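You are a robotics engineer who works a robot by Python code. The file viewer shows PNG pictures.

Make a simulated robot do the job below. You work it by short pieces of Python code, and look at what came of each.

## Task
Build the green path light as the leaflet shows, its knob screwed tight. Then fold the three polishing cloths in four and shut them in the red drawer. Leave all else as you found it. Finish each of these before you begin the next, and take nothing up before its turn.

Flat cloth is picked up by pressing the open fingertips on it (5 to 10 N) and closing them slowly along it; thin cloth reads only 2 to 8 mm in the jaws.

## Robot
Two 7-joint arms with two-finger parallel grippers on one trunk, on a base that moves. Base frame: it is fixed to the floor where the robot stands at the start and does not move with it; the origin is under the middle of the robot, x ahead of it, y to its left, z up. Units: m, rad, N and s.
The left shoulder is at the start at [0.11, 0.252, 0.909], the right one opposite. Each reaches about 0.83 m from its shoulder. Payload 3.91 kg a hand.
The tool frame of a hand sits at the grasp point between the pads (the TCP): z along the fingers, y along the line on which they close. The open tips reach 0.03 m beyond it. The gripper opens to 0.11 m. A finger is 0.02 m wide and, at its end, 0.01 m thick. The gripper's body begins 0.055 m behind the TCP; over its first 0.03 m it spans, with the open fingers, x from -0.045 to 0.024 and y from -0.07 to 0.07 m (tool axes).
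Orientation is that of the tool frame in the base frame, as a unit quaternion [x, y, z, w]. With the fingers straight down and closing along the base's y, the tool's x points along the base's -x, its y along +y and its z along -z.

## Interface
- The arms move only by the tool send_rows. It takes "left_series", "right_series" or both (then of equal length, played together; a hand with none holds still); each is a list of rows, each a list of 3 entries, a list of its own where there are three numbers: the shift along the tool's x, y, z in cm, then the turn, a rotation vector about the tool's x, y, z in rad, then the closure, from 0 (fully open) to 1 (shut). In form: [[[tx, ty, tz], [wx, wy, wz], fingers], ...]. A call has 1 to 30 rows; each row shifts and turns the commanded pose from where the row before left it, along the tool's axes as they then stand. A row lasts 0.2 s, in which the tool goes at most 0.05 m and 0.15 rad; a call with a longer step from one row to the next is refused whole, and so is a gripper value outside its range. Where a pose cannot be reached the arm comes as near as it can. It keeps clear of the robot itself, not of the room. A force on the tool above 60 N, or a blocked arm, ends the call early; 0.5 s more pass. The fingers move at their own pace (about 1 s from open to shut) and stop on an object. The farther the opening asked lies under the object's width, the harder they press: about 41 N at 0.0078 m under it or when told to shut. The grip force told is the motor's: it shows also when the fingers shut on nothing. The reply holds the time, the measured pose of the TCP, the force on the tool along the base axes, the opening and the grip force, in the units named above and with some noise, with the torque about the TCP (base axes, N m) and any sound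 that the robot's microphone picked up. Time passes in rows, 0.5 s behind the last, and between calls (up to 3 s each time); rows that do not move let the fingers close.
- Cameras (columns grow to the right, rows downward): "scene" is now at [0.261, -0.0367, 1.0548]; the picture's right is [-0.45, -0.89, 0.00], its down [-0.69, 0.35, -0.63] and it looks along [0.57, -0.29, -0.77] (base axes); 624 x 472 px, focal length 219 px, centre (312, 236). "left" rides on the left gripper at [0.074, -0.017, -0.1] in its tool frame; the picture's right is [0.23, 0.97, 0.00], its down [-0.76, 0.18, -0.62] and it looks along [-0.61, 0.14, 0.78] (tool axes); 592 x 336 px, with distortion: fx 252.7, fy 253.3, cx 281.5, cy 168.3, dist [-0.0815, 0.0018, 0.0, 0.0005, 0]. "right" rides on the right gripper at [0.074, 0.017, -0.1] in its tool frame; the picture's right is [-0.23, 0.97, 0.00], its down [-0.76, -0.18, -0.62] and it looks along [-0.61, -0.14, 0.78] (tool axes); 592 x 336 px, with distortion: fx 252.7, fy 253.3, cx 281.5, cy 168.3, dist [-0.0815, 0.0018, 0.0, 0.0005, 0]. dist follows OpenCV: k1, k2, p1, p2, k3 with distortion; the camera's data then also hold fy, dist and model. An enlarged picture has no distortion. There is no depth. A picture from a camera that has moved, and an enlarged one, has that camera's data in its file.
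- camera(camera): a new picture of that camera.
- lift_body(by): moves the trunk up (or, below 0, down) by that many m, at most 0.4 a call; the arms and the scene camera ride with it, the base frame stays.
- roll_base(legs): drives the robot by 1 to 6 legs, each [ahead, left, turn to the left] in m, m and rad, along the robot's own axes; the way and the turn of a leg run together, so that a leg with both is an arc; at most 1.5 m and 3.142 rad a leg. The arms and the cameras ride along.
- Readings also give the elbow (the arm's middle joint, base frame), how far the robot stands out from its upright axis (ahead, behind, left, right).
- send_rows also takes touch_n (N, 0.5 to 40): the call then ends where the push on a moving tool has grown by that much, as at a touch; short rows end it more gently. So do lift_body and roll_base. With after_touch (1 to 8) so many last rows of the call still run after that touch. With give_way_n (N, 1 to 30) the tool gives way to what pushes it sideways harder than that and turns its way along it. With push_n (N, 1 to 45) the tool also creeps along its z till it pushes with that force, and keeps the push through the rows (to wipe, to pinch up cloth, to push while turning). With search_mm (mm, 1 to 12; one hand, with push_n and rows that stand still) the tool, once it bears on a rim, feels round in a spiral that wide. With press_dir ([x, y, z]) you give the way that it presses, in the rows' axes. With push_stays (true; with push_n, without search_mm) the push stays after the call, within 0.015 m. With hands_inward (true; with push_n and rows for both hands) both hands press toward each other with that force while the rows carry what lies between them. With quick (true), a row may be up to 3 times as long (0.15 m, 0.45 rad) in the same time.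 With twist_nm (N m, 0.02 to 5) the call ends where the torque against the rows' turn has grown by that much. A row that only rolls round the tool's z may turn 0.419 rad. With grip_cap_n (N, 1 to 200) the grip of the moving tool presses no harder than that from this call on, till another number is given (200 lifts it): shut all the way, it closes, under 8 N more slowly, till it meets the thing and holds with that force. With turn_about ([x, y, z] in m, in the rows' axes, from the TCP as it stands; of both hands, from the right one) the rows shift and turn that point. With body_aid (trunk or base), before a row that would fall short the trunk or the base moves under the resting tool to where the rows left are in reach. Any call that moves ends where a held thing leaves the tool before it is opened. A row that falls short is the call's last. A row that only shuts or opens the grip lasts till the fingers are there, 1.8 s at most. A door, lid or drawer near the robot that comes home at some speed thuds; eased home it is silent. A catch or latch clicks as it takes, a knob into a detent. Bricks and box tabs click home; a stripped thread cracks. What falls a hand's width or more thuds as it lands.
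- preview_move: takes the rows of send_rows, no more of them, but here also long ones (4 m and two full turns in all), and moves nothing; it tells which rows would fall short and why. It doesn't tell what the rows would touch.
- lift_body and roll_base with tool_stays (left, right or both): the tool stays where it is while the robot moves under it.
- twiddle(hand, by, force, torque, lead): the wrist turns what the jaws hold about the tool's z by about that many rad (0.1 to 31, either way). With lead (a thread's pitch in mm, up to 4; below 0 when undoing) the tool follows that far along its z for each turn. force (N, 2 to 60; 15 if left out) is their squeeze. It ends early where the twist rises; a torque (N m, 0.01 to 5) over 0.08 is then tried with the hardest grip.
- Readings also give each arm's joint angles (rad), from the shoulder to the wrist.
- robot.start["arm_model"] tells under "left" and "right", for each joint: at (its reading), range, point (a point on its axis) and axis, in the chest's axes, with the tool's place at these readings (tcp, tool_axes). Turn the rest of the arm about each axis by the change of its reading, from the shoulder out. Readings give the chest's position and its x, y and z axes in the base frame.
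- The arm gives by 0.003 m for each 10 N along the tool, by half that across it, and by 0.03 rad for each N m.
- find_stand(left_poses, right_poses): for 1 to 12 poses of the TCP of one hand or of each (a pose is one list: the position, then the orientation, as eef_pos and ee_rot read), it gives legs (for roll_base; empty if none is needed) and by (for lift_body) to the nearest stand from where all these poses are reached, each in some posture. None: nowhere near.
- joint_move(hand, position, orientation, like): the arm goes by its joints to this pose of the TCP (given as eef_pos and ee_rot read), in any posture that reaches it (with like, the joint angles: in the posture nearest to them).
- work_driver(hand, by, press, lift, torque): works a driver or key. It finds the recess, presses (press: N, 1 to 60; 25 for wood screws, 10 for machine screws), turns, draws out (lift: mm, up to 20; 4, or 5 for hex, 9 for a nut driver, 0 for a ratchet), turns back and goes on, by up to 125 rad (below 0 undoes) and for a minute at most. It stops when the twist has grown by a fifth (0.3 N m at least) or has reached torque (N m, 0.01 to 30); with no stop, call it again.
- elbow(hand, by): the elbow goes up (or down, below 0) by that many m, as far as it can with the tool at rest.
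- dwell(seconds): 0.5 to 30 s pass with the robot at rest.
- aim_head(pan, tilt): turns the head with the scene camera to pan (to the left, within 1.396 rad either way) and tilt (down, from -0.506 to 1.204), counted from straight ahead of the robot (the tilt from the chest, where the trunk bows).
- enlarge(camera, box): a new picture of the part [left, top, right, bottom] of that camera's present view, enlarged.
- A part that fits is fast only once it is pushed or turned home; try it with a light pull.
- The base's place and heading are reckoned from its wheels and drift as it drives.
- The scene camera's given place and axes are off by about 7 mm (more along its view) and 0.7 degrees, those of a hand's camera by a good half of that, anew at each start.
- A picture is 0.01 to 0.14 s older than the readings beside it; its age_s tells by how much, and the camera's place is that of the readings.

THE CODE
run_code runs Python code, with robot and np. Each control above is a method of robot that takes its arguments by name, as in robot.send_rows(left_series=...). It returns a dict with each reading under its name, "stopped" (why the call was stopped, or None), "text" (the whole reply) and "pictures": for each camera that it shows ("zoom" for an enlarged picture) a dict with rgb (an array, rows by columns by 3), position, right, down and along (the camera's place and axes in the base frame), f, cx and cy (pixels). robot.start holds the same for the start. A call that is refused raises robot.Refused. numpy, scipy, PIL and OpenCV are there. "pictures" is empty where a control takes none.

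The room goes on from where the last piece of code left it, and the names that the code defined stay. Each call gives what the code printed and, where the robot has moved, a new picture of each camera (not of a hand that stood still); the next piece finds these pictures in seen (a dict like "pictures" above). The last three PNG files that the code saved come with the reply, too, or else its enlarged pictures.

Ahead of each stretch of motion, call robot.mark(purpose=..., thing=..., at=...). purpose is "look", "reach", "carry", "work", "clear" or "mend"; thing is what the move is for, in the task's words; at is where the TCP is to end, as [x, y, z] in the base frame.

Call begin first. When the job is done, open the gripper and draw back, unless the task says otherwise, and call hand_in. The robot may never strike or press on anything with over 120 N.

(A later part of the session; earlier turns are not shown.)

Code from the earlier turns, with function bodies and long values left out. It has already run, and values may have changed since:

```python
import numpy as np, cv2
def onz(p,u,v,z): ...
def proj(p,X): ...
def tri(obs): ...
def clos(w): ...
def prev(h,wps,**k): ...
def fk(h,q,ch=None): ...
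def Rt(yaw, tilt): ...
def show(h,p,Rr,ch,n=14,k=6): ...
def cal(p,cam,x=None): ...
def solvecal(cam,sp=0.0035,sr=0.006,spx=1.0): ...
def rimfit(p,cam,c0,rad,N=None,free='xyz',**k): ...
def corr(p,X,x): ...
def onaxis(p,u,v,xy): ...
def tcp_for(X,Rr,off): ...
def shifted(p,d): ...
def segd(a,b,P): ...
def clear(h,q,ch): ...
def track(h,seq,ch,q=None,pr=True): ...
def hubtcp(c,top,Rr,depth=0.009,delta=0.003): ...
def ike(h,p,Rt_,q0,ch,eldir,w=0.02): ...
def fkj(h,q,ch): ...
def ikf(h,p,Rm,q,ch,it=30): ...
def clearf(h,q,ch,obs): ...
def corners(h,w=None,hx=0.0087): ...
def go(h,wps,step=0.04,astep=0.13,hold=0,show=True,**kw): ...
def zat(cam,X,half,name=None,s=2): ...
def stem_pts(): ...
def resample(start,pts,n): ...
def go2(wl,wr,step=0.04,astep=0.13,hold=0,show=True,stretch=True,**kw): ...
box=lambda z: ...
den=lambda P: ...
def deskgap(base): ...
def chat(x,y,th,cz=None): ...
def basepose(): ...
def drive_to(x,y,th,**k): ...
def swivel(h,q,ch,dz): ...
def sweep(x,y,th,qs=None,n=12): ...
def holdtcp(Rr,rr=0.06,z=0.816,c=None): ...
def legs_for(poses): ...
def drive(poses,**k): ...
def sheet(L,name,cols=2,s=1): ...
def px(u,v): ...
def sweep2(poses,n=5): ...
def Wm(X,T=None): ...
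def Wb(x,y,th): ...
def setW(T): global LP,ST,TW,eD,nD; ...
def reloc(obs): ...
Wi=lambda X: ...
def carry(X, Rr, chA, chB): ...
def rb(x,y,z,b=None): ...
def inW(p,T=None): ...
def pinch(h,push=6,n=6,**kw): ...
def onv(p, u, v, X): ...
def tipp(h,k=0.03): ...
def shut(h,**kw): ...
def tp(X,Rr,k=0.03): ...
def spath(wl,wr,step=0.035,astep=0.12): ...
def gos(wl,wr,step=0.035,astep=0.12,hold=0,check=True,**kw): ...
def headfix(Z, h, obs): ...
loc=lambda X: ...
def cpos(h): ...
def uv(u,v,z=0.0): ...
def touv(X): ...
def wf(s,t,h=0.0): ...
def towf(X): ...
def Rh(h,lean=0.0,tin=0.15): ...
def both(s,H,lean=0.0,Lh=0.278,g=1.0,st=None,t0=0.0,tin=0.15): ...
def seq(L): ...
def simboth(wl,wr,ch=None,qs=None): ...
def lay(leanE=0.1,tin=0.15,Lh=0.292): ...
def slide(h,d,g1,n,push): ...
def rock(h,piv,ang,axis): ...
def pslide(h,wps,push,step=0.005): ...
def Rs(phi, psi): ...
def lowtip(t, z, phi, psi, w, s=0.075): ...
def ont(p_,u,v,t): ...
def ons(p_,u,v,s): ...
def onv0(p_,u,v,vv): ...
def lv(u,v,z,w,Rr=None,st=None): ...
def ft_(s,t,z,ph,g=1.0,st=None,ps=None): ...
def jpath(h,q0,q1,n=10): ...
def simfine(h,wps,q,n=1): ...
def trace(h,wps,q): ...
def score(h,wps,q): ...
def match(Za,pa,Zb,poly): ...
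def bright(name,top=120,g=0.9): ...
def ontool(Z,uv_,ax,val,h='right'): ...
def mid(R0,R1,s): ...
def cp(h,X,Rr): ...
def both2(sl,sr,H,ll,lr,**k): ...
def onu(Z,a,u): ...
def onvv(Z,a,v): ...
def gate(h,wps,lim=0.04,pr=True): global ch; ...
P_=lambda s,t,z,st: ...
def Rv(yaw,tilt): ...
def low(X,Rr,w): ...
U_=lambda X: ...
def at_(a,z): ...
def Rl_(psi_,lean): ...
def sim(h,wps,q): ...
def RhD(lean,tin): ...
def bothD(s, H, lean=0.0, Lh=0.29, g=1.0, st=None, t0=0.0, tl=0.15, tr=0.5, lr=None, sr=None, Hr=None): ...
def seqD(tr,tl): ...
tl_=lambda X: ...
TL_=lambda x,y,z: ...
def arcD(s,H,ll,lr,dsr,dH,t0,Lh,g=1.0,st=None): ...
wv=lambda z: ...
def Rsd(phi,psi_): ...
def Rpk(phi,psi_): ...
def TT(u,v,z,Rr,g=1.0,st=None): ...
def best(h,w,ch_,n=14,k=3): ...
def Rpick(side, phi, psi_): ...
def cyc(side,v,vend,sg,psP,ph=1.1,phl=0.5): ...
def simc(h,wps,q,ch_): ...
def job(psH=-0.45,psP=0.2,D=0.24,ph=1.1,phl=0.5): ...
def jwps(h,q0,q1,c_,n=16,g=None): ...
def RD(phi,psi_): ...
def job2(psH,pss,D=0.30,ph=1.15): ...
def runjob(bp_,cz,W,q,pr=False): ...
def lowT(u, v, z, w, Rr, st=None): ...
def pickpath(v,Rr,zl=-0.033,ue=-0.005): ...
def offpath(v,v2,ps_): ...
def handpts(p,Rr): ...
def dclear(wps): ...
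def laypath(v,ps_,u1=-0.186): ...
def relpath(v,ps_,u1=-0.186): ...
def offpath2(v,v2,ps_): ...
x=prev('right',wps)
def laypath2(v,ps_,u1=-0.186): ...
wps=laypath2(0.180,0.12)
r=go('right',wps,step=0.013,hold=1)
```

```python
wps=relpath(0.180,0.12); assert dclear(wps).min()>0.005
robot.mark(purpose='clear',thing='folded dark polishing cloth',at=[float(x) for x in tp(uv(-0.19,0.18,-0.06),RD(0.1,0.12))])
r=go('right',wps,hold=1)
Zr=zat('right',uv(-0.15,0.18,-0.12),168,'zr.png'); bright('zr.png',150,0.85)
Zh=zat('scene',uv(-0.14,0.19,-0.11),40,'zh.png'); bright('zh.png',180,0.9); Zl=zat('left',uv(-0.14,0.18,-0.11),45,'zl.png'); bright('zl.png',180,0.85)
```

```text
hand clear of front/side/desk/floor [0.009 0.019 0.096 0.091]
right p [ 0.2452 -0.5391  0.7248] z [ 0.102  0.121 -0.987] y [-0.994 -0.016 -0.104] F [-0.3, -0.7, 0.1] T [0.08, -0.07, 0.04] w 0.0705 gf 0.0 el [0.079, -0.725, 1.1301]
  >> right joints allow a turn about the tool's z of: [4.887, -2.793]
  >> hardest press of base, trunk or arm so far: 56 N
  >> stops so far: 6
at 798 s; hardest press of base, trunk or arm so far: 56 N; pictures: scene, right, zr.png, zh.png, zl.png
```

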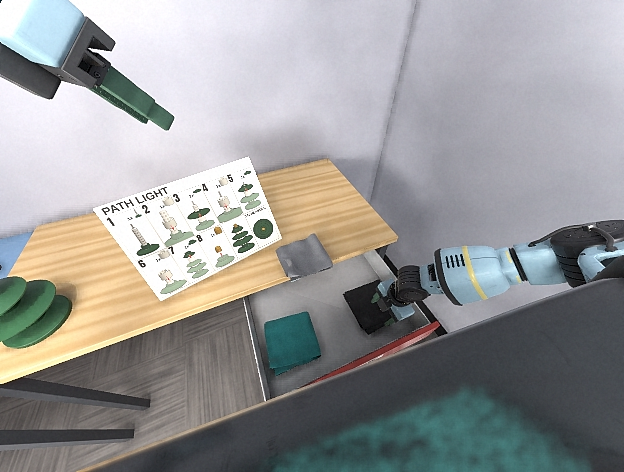

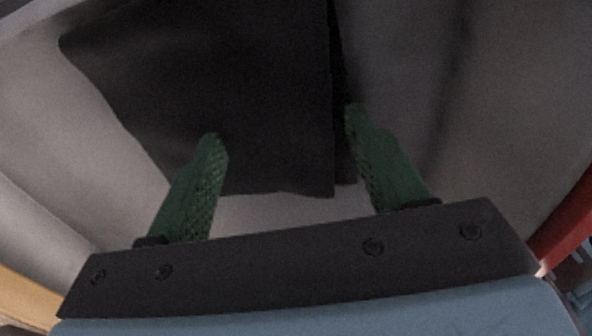

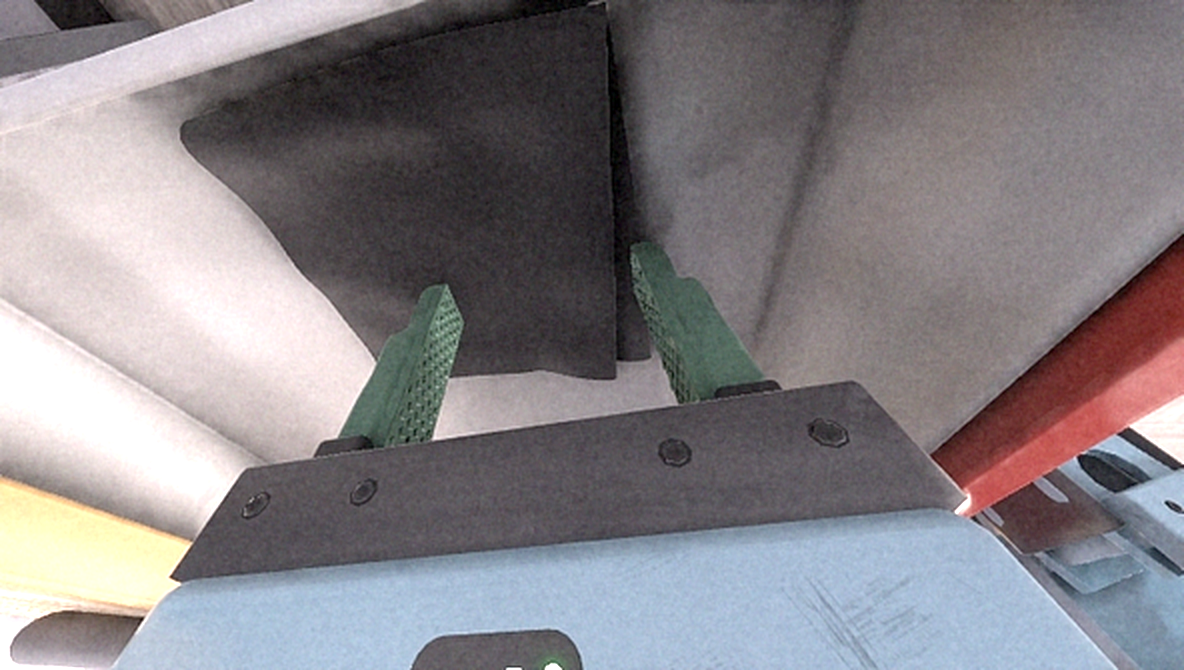

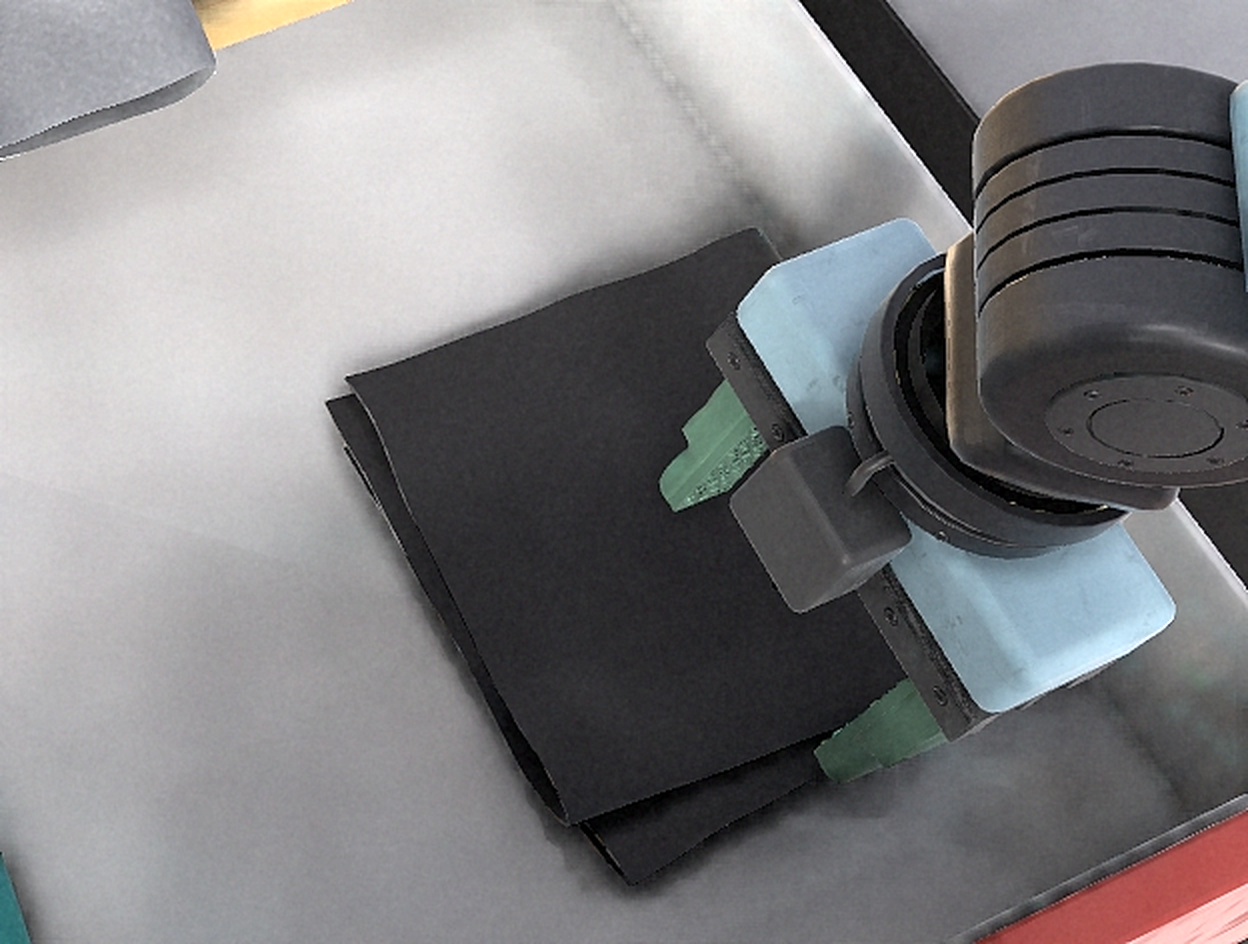

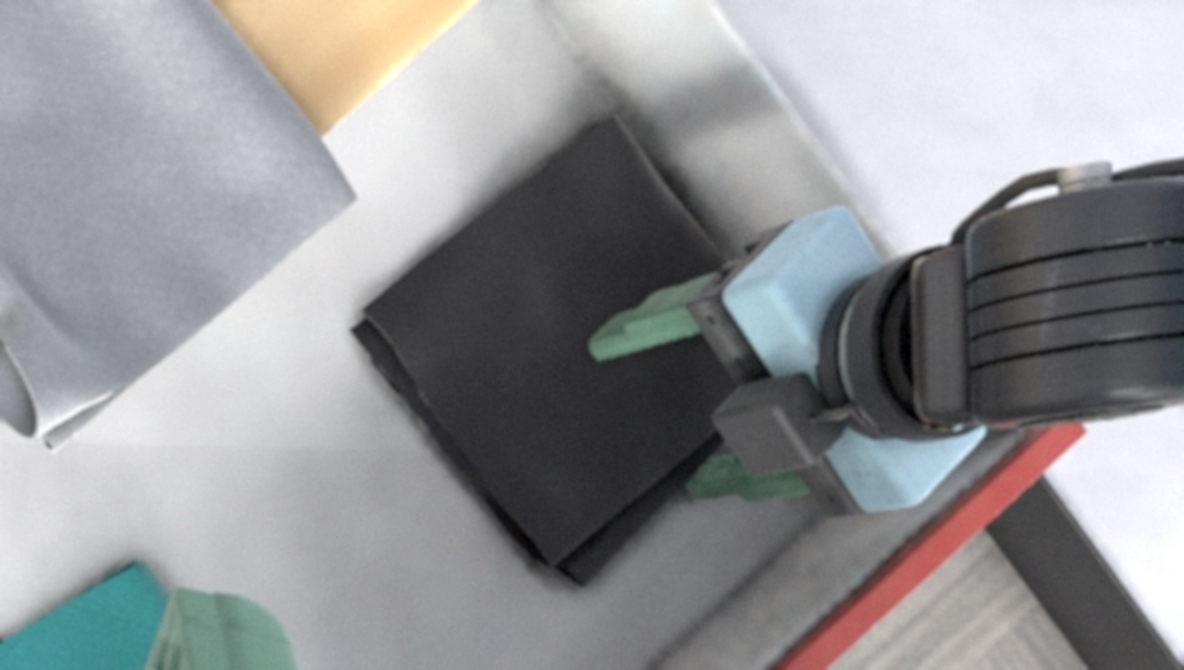

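```python
RK=RD(1.15,0.2)
wps=[TT(-0.186,0.183,-0.065,RD(0.12,0.12),g=clos(0.066),st=0.022),TT(-0.15,0.26,-0.005,RD(0.5,0.16),g=clos(0.06)),lowT(-0.085,0.340,-0.008,0.056,RK)]
q=gate('right',wps); assert dclear(wps).min()>0.005; x=prev('right',wps); assert 'every row' in x['text']
trace('right',pickpath(0.357,RK)+offpath2(0.357,0.33,0.2)+laypath2(0.33,0.2),q)
robot.mark(purpose='reach',thing='folded grey polishing cloth',at=[float(x) for x in tp(uv(-0.003,0.357,0.007),RK)])
Zd=zat('scene',uv(-0.14,0.3,-0.12),60,'zt.png')
r=go('right',wps,step=0.04,hold=1); print(np.round(r['right_joint angles'],2))
Zr=zat('right',uv(-0.025,0.357,0.0),150,'zr.png'); bright('zr.png',190,0.85)
Zh=zat('scene',uv(-0.0,0.357,0.0),38,'zh.png')
print(((proj(Zh,corners('right'))+0.25)*2).round(0).tolist())
```

```text
gate right leaf 0.306 err 0.000 [ 0.75  0.8  -1.6   1.92 -0.71 -0.92  0.27] [ 0.06 -0.68  1.04]
hand clear of front/side/desk/floor [0.018 0.043 0.093 0.112]
every row is in reach
   [ 0.373 -0.376  0.809] e 0.000 mg 0.64 leaf 0.266 [ 0.78  0.72 -1.58  1.77 -0.7  -0.84  0.31] el [ 0.08 -0.66  1.03]
   [ 0.416 -0.361  0.807] e 0.000 mg 0.78 leaf 0.222 [ 0.84  0.63 -1.57  1.64 -0.64 -0.79  0.29] el [ 0.11 -0.63  1.03]
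   [ 0.413 -0.361  0.816] e 0.000 mg 0.84 leaf 0.225 [ 0.85  0.65 -1.57  1.67 -0.62 -0.8   0.27] el [ 0.11 -0.64  1.03]
   [ 0.41  -0.362  0.821] e 0.000 mg 0.81 leaf 0.230 [ 0.85  0.66 -1.57  1.7  -0.61 -0.81  0.26] el [ 0.1  -0.64  1.04]
   [ 0.404 -0.362  0.85 ] e 0.000 mg 0.65 leaf 0.230 [ 1.1   0.71 -1.66  1.86  0.1  -0.87 -0.05] el [ 0.14 -0.66  1.09]
   [ 0.404 -0.362  0.886] e 0.000 mg 0.64 leaf 0.216 [ 1.35  0.69 -1.71  1.85  0.79 -0.95 -0.32] el [ 0.18 -0.66  1.15]
   [ 0.396 -0.362  0.917] e 0.000 mg 0.67 leaf 0.213 [ 1.46  0.66 -1.69  1.79  1.21 -1.08 -0.5 ] el [ 0.19 -0.65  1.18]
   [ 0.359 -0.362  0.937] e 0.000 mg 0.64 leaf 0.222 [ 1.5   0.69 -1.67  1.88  1.34 -1.17 -0.48] el [ 0.19 -0.66  1.19]
   [ 0.357 -0.376  0.904] e 0.000 mg 0.66 leaf 0.229 [ 1.44  0.7  -1.7   1.82  1.34 -1.13 -0.53] el [ 0.18 -0.66  1.17]
   [ 0.378 -0.389  0.842] e 0.000 mg 0.74 leaf 0.188 [ 1.35  0.64 -1.73  1.62  1.33 -1.03 -0.67] el [ 0.19 -0.65  1.14]
   [ 0.385 -0.389  0.832] e 0.000 mg 0.84 leaf 0.161 [ 1.34  0.55 -1.7   1.4   1.54 -1.15 -0.83] el [ 0.2  -0.62  1.14]
   [ 0.359 -0.389  0.818] e 0.000 mg 0.83 leaf 0.169 [ 1.32  0.6  -1.73  1.51  1.47 -1.1  -0.76] el [ 0.19 -0.63  1.13]
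   [ 0.32  -0.39   0.795] e 0.000 mg 0.79 leaf 0.186 [ 1.27  0.66 -1.78  1.64  1.35 -1.02 -0.65] el [ 0.17 -0.65  1.12]
   [ 0.283 -0.391  0.765] e 0.000 mg 0.74 leaf 0.214 [ 1.2   0.69 -1.83  1.72  1.17 -0.93 -0.53] el [ 0.16 -0.66  1.11]
   [ 0.261 -0.391  0.737] e 0.000 mg 0.71 leaf 0.247 [ 1.12  0.71 -1.85  1.76  0.96 -0.85 -0.42] el [ 0.14 -0.66  1.09]
   [ 0.248 -0.391  0.72 ] e 0.000 mg 0.71 leaf 0.269 [ 1.06  0.73 -1.86  1.77  0.78 -0.81 -0.32] el [ 0.13 -0.66  1.08]
right p [ 0.337  -0.3798  0.8286] z [ 0.89   0.212 -0.404] y [-0.411 -0.012 -0.912] F [-0.6, -0.1, 0.0] T [0.01, -0.06, 0.01] w 0.0564 gf 0.0 el [0.066, -0.6759, 1.045]
  >> right joints allow a turn about the tool's z of: [5.061, -3.84]
  >> hardest press of base, trunk or arm so far: 56 N
  >> stops so far: 6
[ 0.77  0.8  -1.62  1.92 -0.7  -0.93  0.28]
[[815.0, 536.0], [756.0, 568.0], [849.0, 717.0], [793.0, 749.0]]
at 801 s; hardest press of base, trunk or arm so far: 56 N; pictures: scene, right, zt.png, zr.png, zh.png
```

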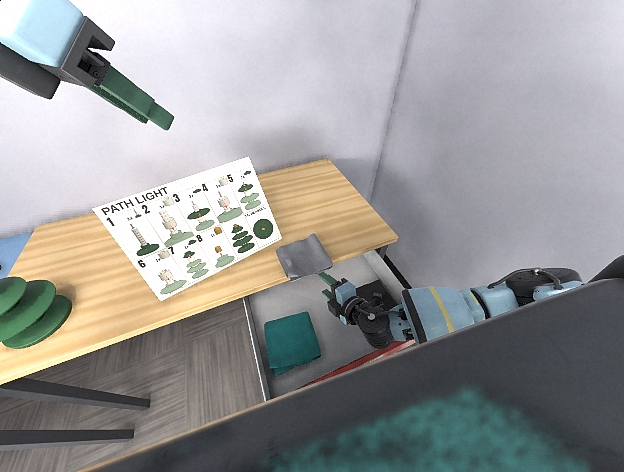

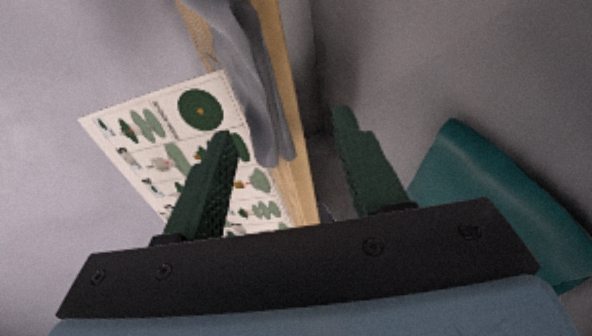

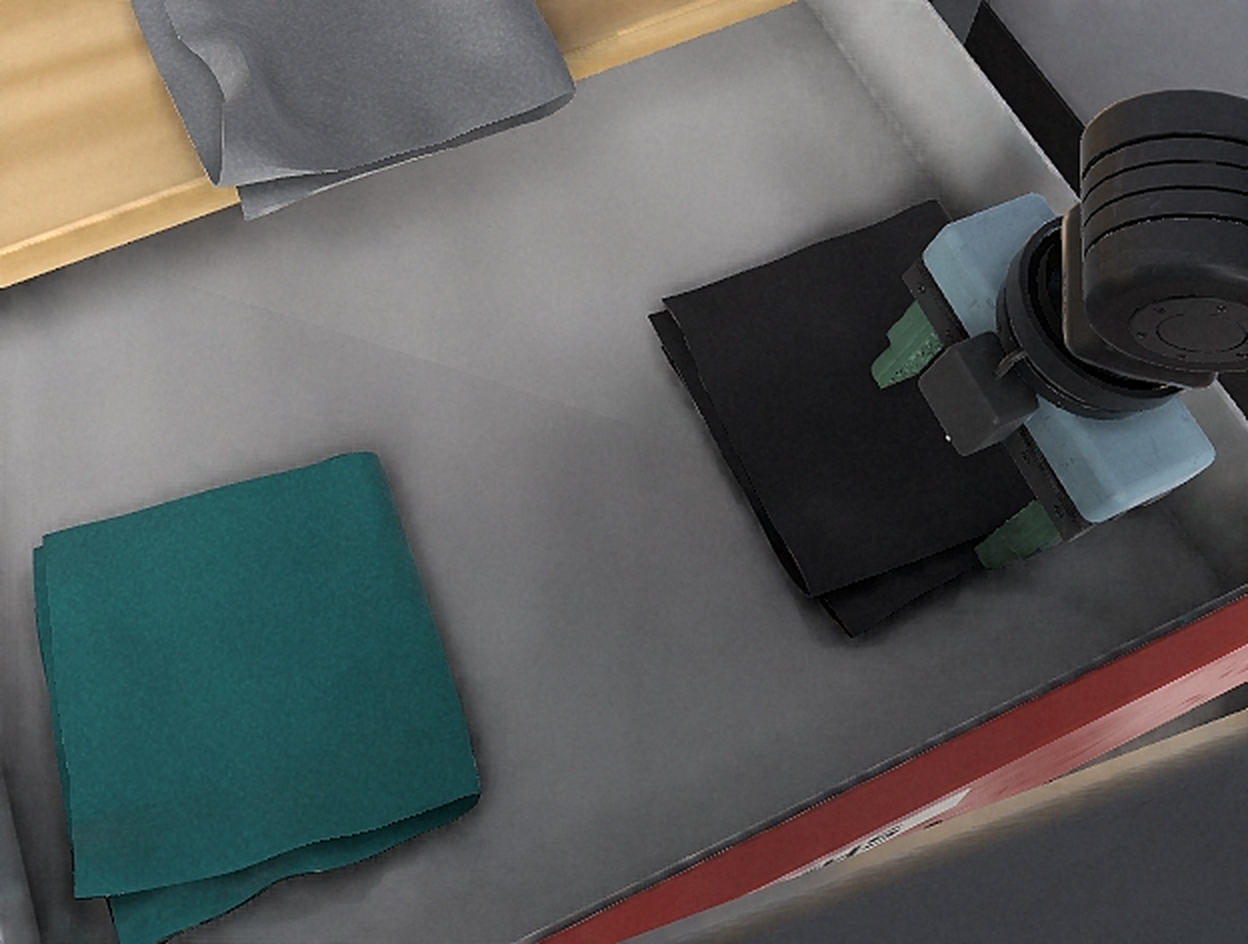

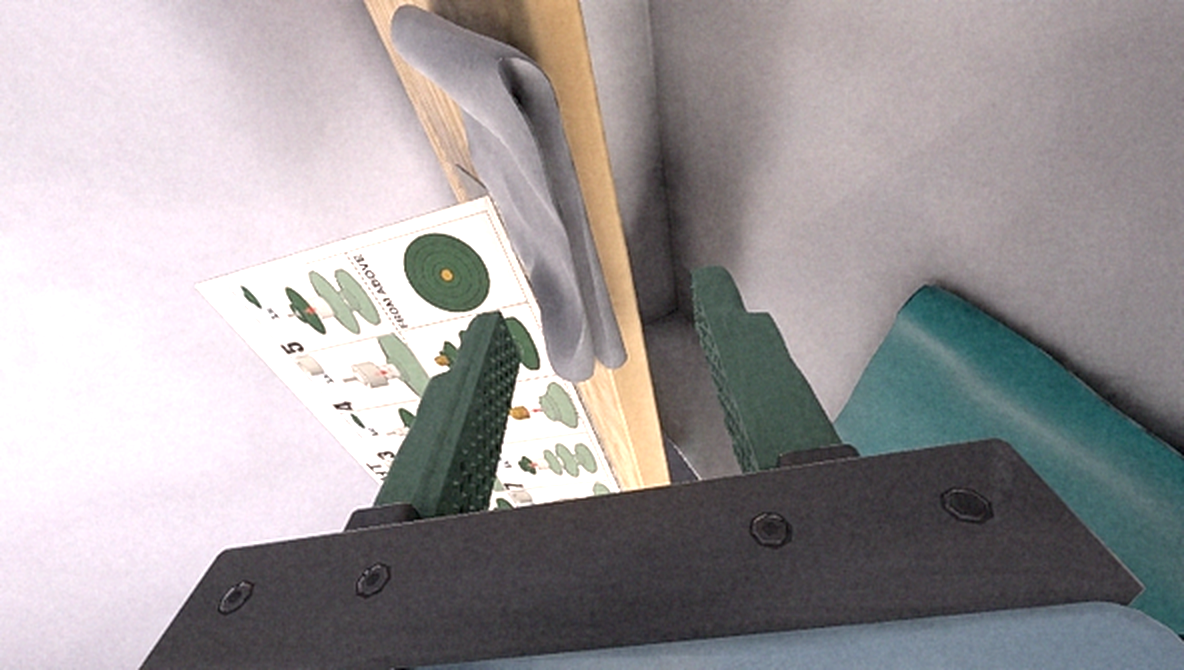

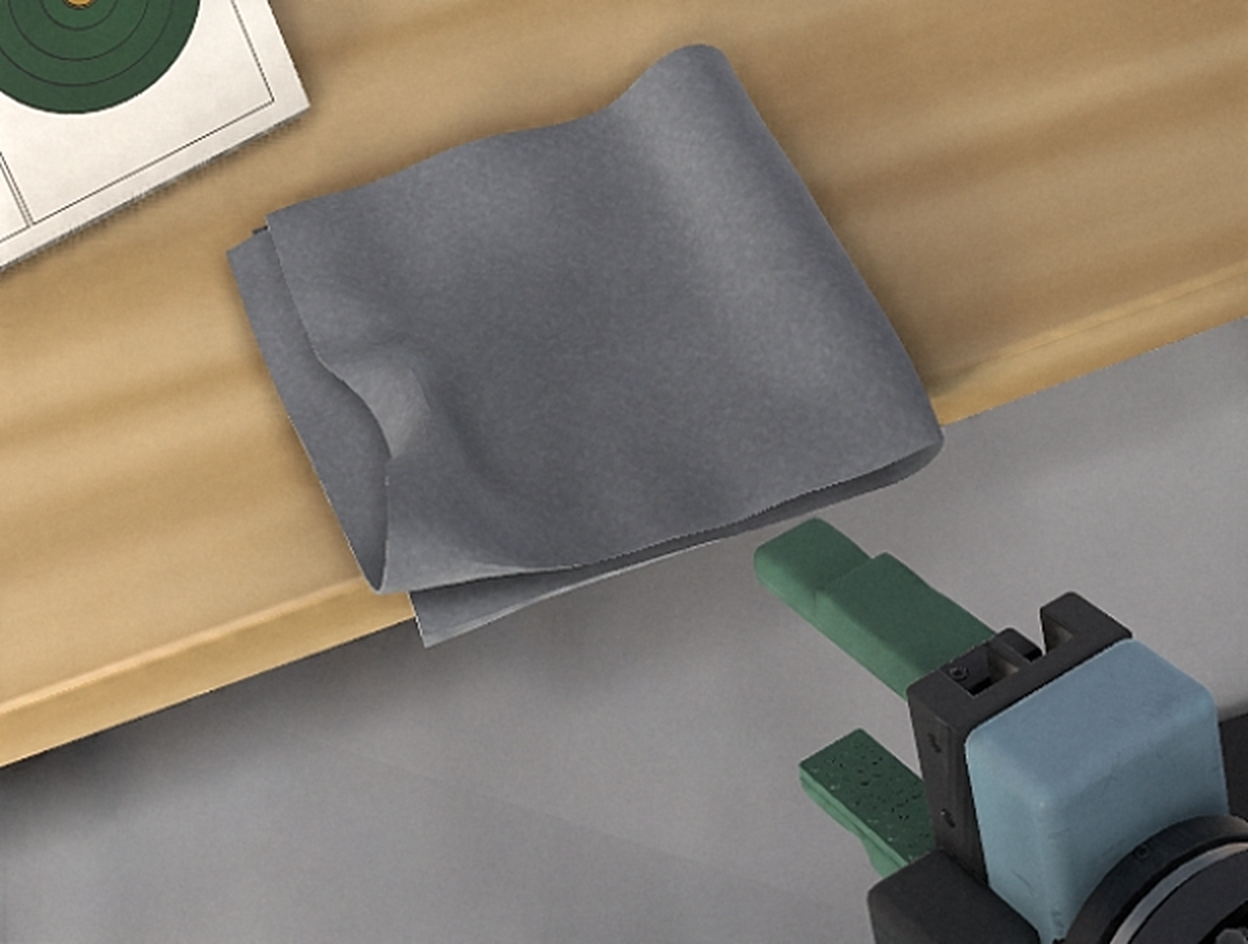

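```python
Zf=headfix(Zh,'right',{2:(860,729),3:(801,763)})
for nm,a,b in [('low L',(427,646),(618,366)),('up L',(380,593),(580,378)),('FR',(942,440),(515,56))]:
    X,e=tri([(Zf,*px(*a)),(Zr,*px(*b))]); print(nm,U_(X),e)
m=match(Zf,(680,555),Zr,[(548,85),(568,160),(590,240),(610,300),(626,355)]); print('lower mid',m[0],U_(m[1]),m[2])
m=match(Zf,(675,535),Zr,[(505,80),(540,160),(565,240),(585,310),(594,365)]); print('upper mid',m[0],U_(m[1]),m[2])
print('far corners',U_(onz(Zf,*px(227,252),0.805)),U_(onz(Zf,*px(722,52),0.812)))
Zt_=dict(Zd); k_=472/120; Zt_['cx']=Zd['cx']+0.6*k_; Zt_['cy']=Zd['cy']+1.0*k_
print('teal right',[U_(onz(Zt_,*px(*a),0.68))[:2].tolist() for a in [(378,456),(480,795)]],'dark left',[U_(onz(Zt_,*px(*a),0.678))[:2].tolist() for a in [(648,315),(750,520),(806,595),(852,637)]])
```

```text
offset [ 9. 13.]
low L [-0.0214  0.4237  0.0004] [0.0023, 0.0023]
up L [-0.0118  0.4306  0.0188] [0.0037, 0.0037]
FR [-0.0232  0.2801  0.007 ] [0.0008, 0.0008]
lower mid 6.388093021834988e-05 [-0.0234  0.3552 -0.0011] [596.8966 260.6897]
upper mid 2.7293819312857075e-05 [-0.0233  0.3563  0.0093] [574.6552 273.7931]
far corners [0.1156 0.4368 0.005 ] [0.1243 0.2804 0.012 ]
teal right [[-0.0863, 0.3974], [-0.2252, 0.4108]] dark left [[-0.0722, 0.2579], [-0.1728, 0.2622], [-0.2087, 0.2565], [-0.2303, 0.248]]
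at 801 s; hardest press of base, trunk or arm so far: 56 N; pictures: none, as the robot has not moved
```

```python
v=0.357
wps=[lowT(-0.05,v-0.008,-0.022,0.060,RK,st=0.02),lowT(-0.006,v,-0.024,0.060,RK,st=0.015),lowT(-0.005,v,-0.012,0.042,RK,st=0.006),lowT(-0.0045,v,-0.003,0.027,RK,st=0.005)]
gate('right',wps); assert dclear(wps)[[0,1,3]].min()>0.005
r=go('right',wps,hold=0)
assert not r['bad'] and np.linalg.norm(r['right_ft_force'])<3
Zr=zat('right',uv(-0.02,v,0.005),120,'zr0.png'); bright('zr0.png',190,0.85)
r=shut('right')
Zr=zat('right',uv(-0.02,v,0.005),120,'zr1.png'); bright('zr1.png',190,0.85)
Zh=zat('scene',uv(-0.0,v,0.0),38,'zh0.png')
```

```text
gate right leaf 0.225 err 0.000 [ 0.87  0.66 -1.59  1.7  -0.6  -0.82  0.27] [ 0.11 -0.64  1.04]
hand clear of front/side/desk/floor [0.063 0.114 0.046 0.098]
right p [ 0.4114 -0.3612  0.8216] z [ 0.888  0.22  -0.404] y [-0.414 -0.002 -0.91 ] F [-0.4, -0.7, -0.1] T [0.03, -0.06, 0.1] w 0.0264 gf 0.1 el [0.1081, -0.642, 1.0389]
  >> right joints allow a turn about the tool's z of: [4.712, -4.014]
  >> hardest press of base, trunk or arm so far: 56 N
  >> stops so far: 6
right p [ 0.4115 -0.3613  0.8217] z [ 0.89   0.217 -0.401] y [-0.411 -0.002 -0.912] F [-0.2, -0.9, 0.2] T [0.03, -0.05, 0.12] w 0.0033 gf 41.5 el [0.1081, -0.642, 1.0389]
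  >> right joints allow a turn about the tool's z of: [4.712, -4.014]
  >> hardest press of base, trunk or arm so far: 56 N
  >> stops so far: 6
at 803 s; hardest press of base, trunk or arm so far: 56 N; pictures: scene, right, zr0.png, zr1.png, zh0.png
```

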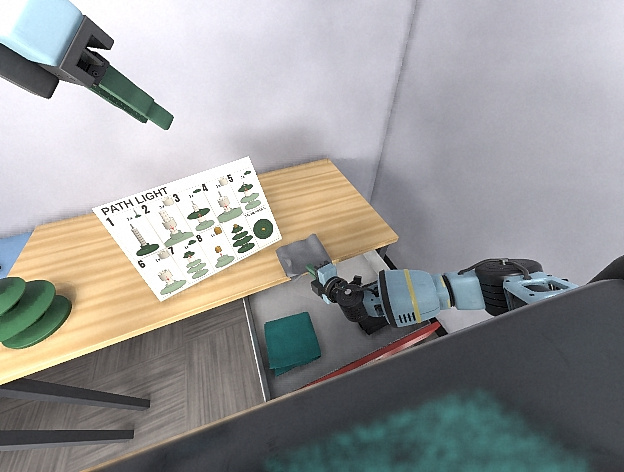

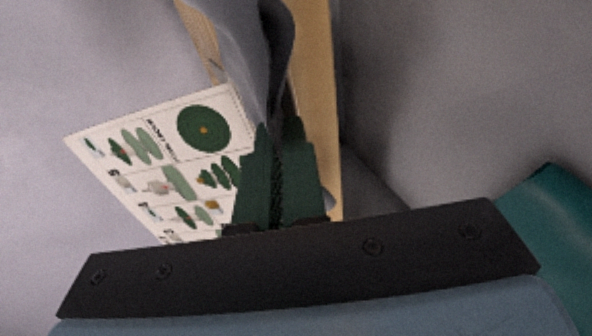

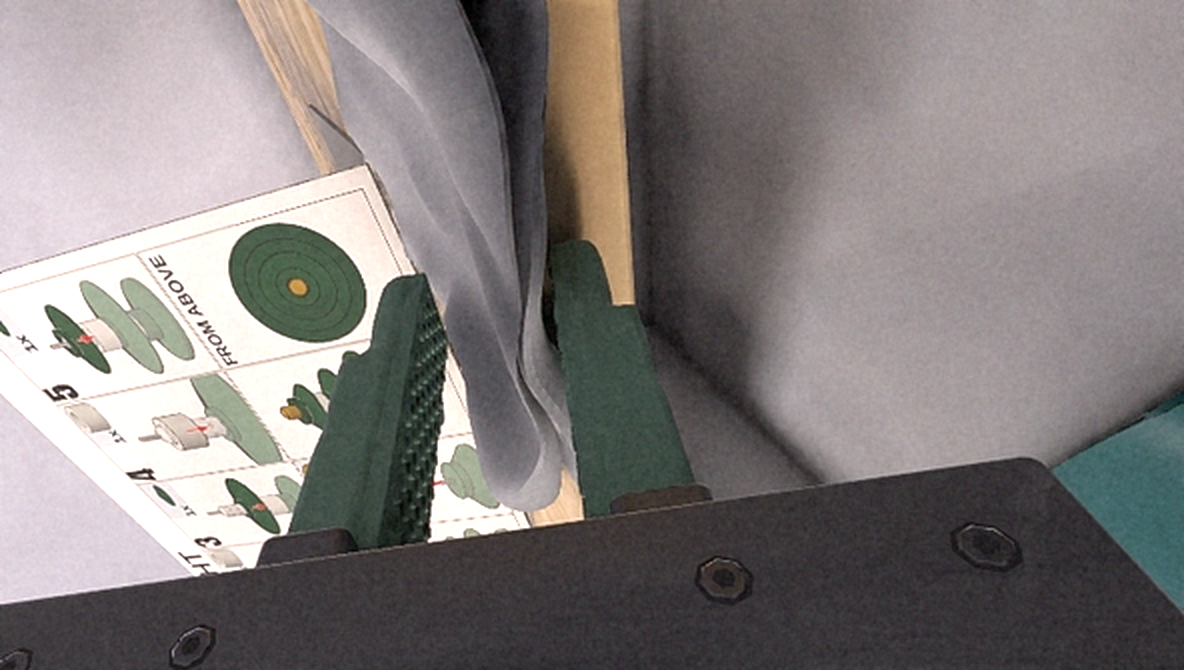

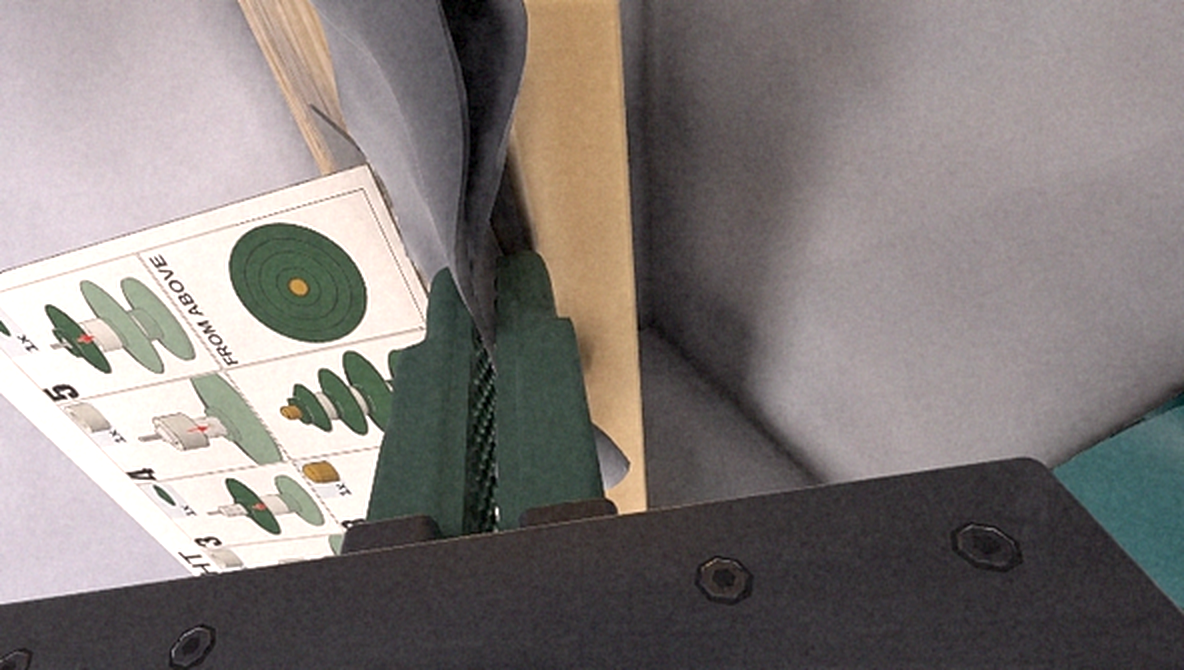

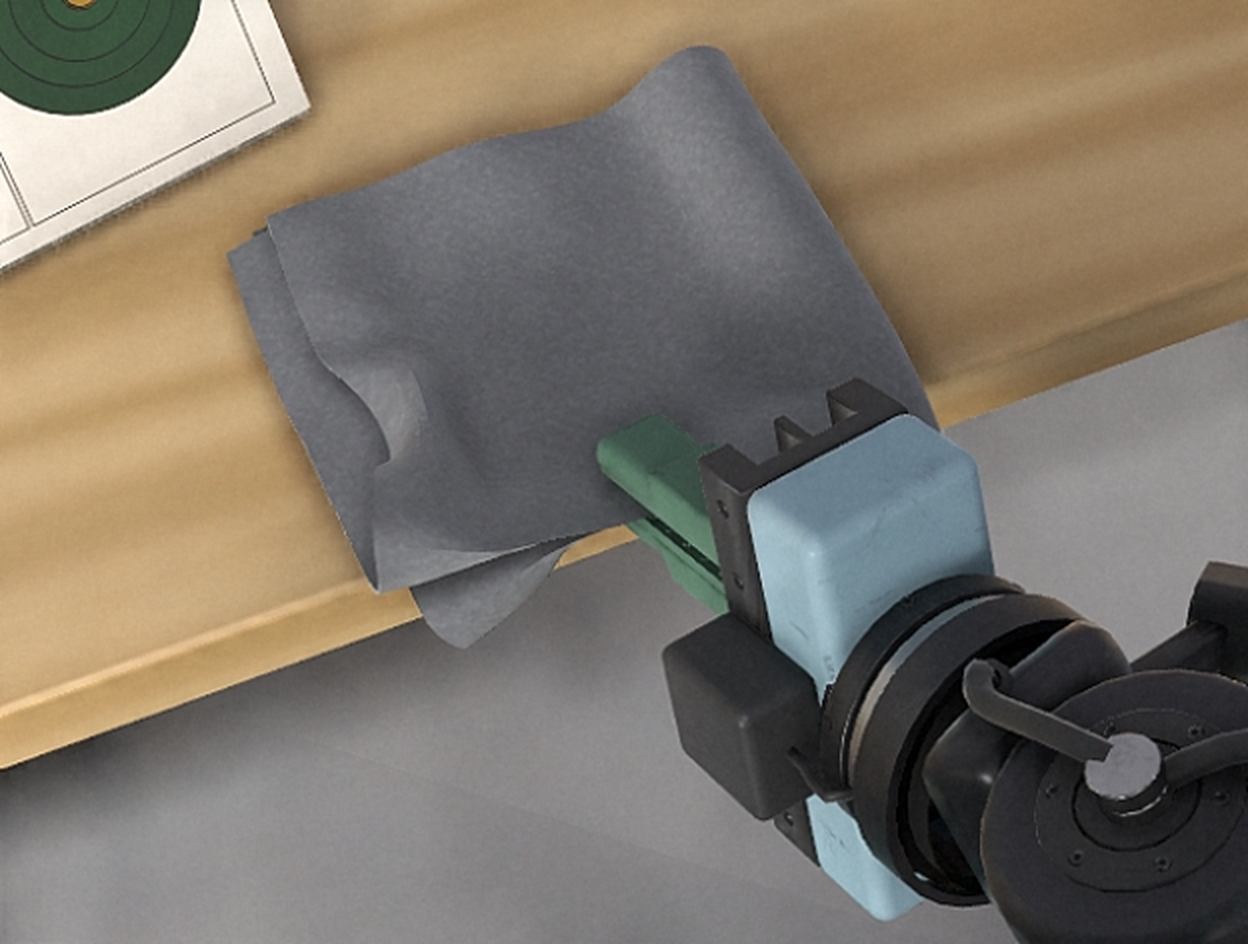

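```python
v2=0.323; ps_=0.2
wps=[TT(-0.012,v,0.03,RD(0.8,ps_)),TT(-0.02,v,0.06,RD(0.45,ps_)),TT(-0.035,v,0.088,RD(0.18,ps_)),TT(-0.072,v-0.005,0.108,RD(0.0,ps_)),TT(-0.07,(v+v2)/2,0.07,RD(-0.08,ps_)),TT(-0.044,v2,0.014,RD(-0.14,ps_))]
gate('right',wps); x=prev('right',wps); assert 'every row' in x['text']; assert dclear(wps).min()>0.005
robot.mark(purpose='carry',thing='folded grey polishing cloth into the red drawer',at=[float(x) for x in tp(uv(-0.174,v2,-0.109),RD(0.25,ps_))])
r=go('right',wps,step=0.016,astep=0.11,hold=2)
Zr=zat('right',uv(-0.05,v2,-0.05),168,'zr.png'); bright('zr.png',200,0.85)
Zh=zat('scene',uv(-0.07,v2,-0.06),48,'zh.png'); Zl=zat('left',uv(-0.06,v2,-0.05),45,'zl.png')
```

```text
gate right leaf 0.159 err 0.000 [ 1.38  0.55 -1.71  1.38  1.58 -1.17 -0.86] [ 0.21 -0.62  1.14]
every row is in reach
hand clear of front/side/desk/floor [0.116 0.126 0.05  0.112]
right p [ 0.3965 -0.3954  0.8427] z [-0.134  0.195 -0.972] y [-0.991 -0.022  0.133] F [-0.4, -0.7, 0.1] T [0.08, -0.15, 0.0] w 0.0033 gf 40.5 el [0.205, -0.619, 1.142]
  >> right joints allow a turn about the tool's z of: [3.84, -2.094]
  >> hardest press of base, trunk or arm so far: 56 N
  >> stops so far: 6
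at 809 s; hardest press of base, trunk or arm so far: 56 N; pictures: scene, right, zr.png, zh.png, zl.png
```

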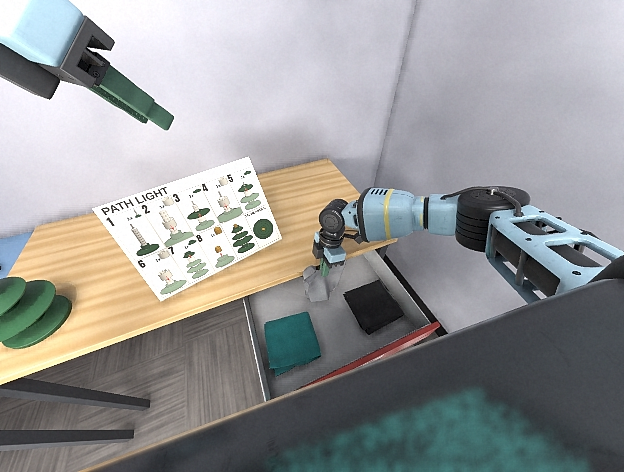

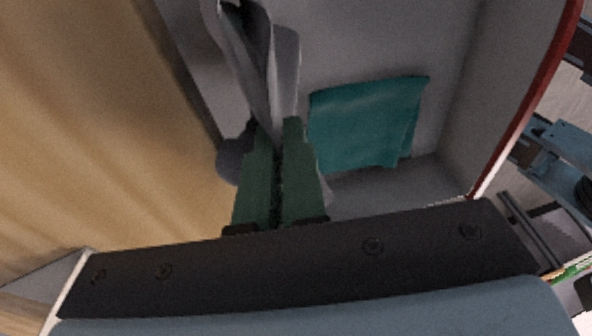

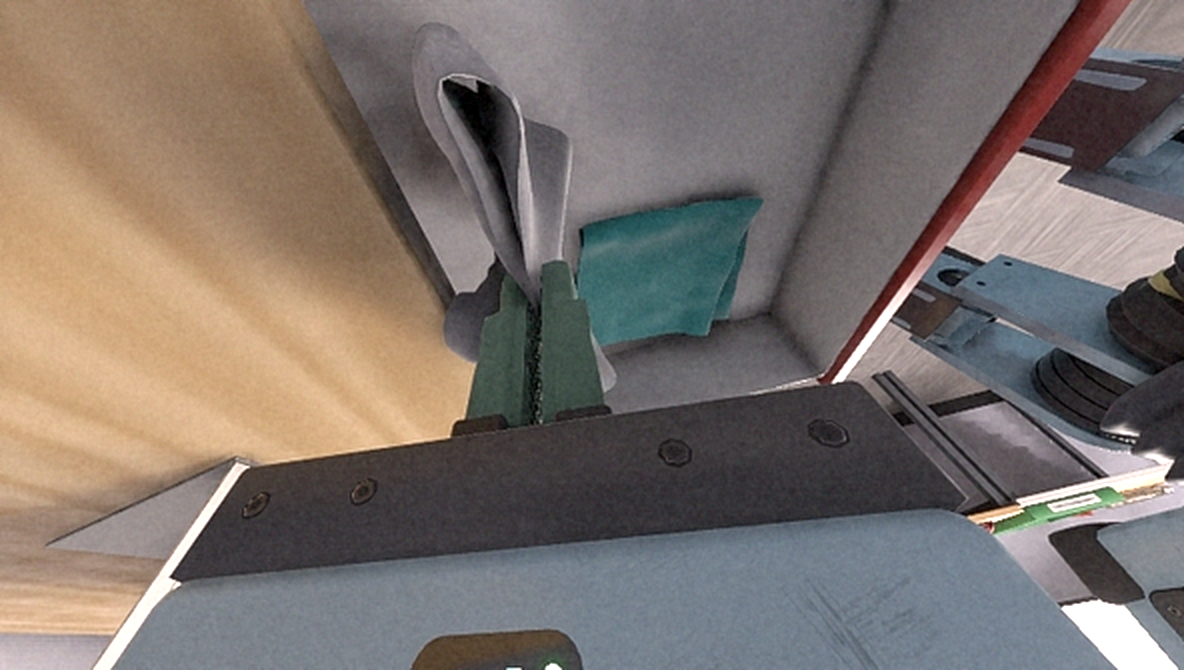

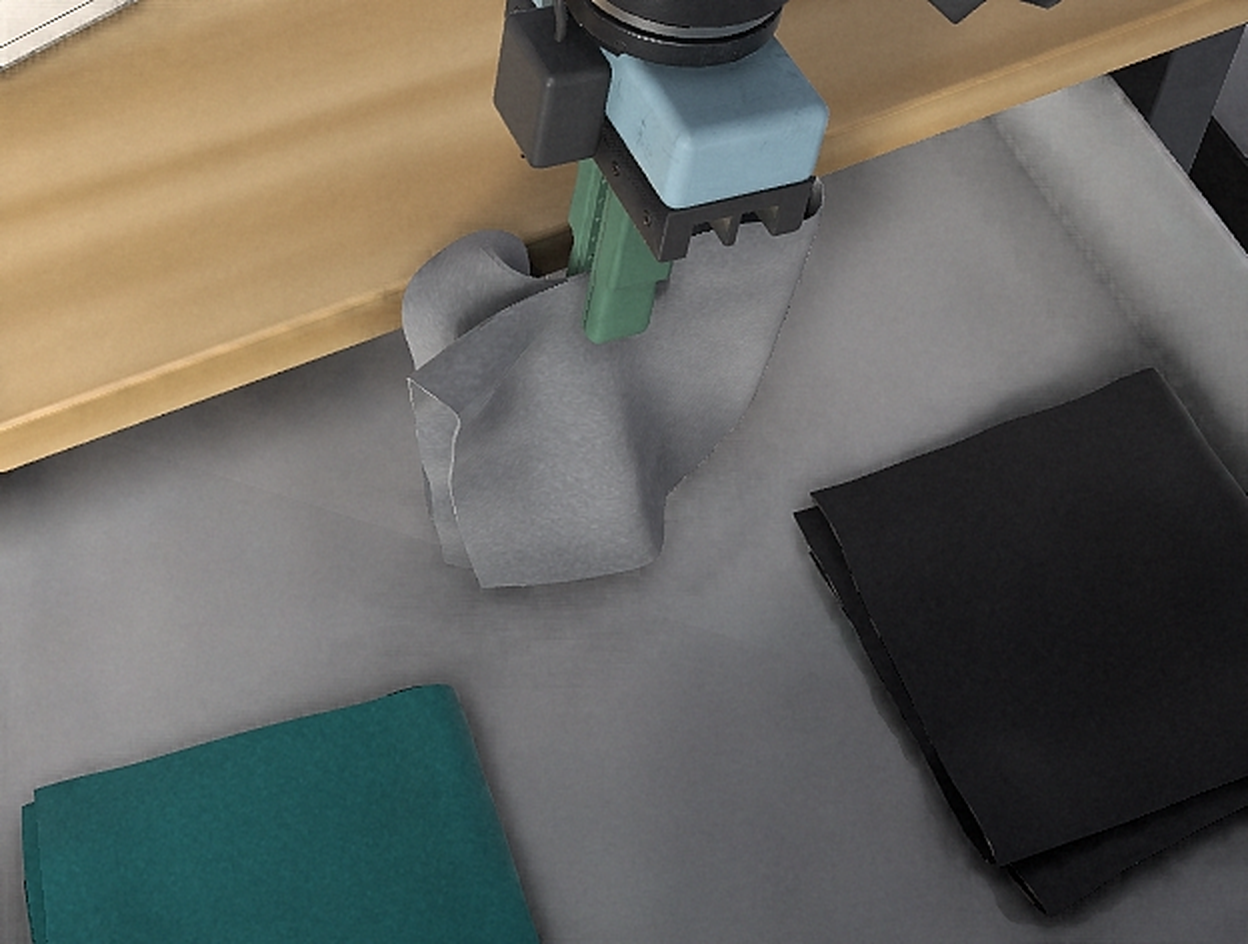

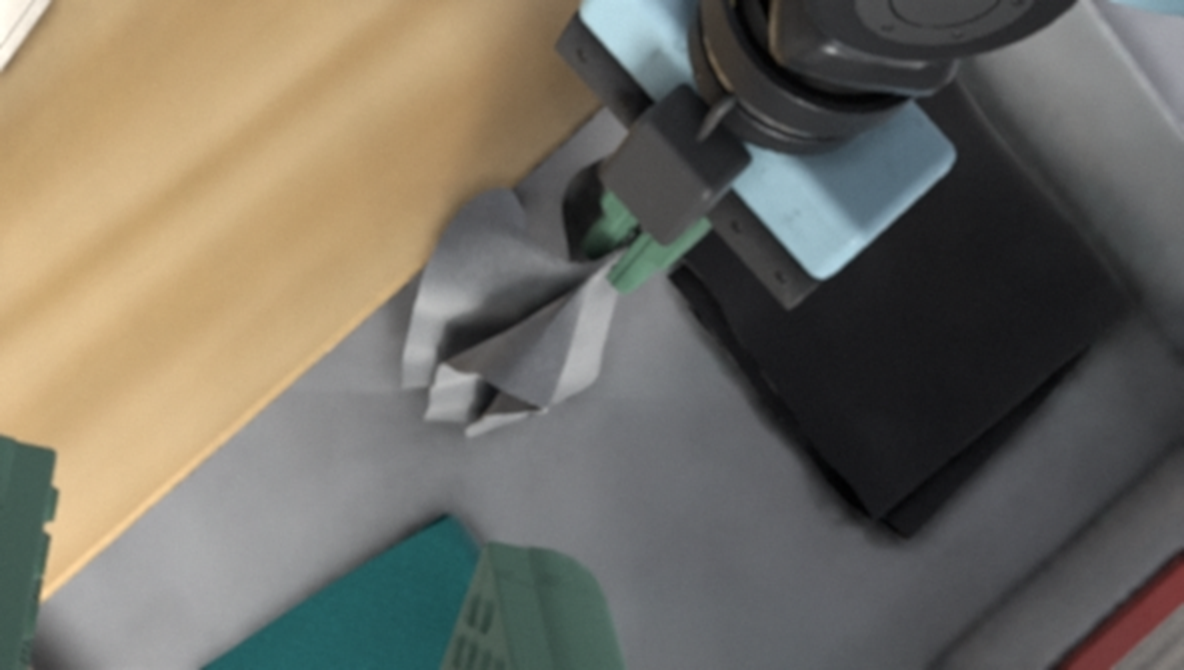

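```python
v2=0.325
wps=[TT(-0.049,v2,0.003,RD(-0.08,ps_),st=0.006),TT(-0.073,v2,-0.011,RD(0.02,ps_)),TT(-0.11,v2,-0.034,RD(0.15,ps_)),TT(-0.14,v2,-0.062,RD(0.25,ps_))]
gate('right',wps); assert dclear(wps).min()>0.005
r=go('right',wps,step=0.013,hold=1)
Zr=zat('right',uv(-0.10,v2,-0.09),168,'zr.png'); bright('zr.png',180,0.85)
Zh=zat('scene',uv(-0.10,v2,-0.09),48,'zh.png'); bright('zh.png',200,0.9); Zl=zat('left',uv(-0.10,v2,-0.09),45,'zl.png'); bright('zl.png',200,0.9)
```

```text
gate right leaf 0.162 err 0.000 [ 1.13  0.78 -1.82  1.86  0.69 -0.84 -0.28] [ 0.13 -0.68  1.1 ]
hand clear of front/side/desk/floor [0.046 0.095 0.035 0.123]
right p [ 0.2899 -0.3956  0.7672] z [ 0.237  0.2   -0.951] y [-0.97  -0.012 -0.244] F [-0.1, -0.8, 0.1] T [0.1, 0.01, 0.06] w 0.0033 gf 40.5 el [0.13, -0.6759, 1.0999]
  >> right joints allow a turn about the tool's z of: [4.538, -3.491]
  >> hardest press of base, trunk or arm so far: 56 N
  >> stops so far: 6
at 813 s; hardest press of base, trunk or arm so far: 56 N; pictures: scene, right, zr.png, zh.png, zl.png
```

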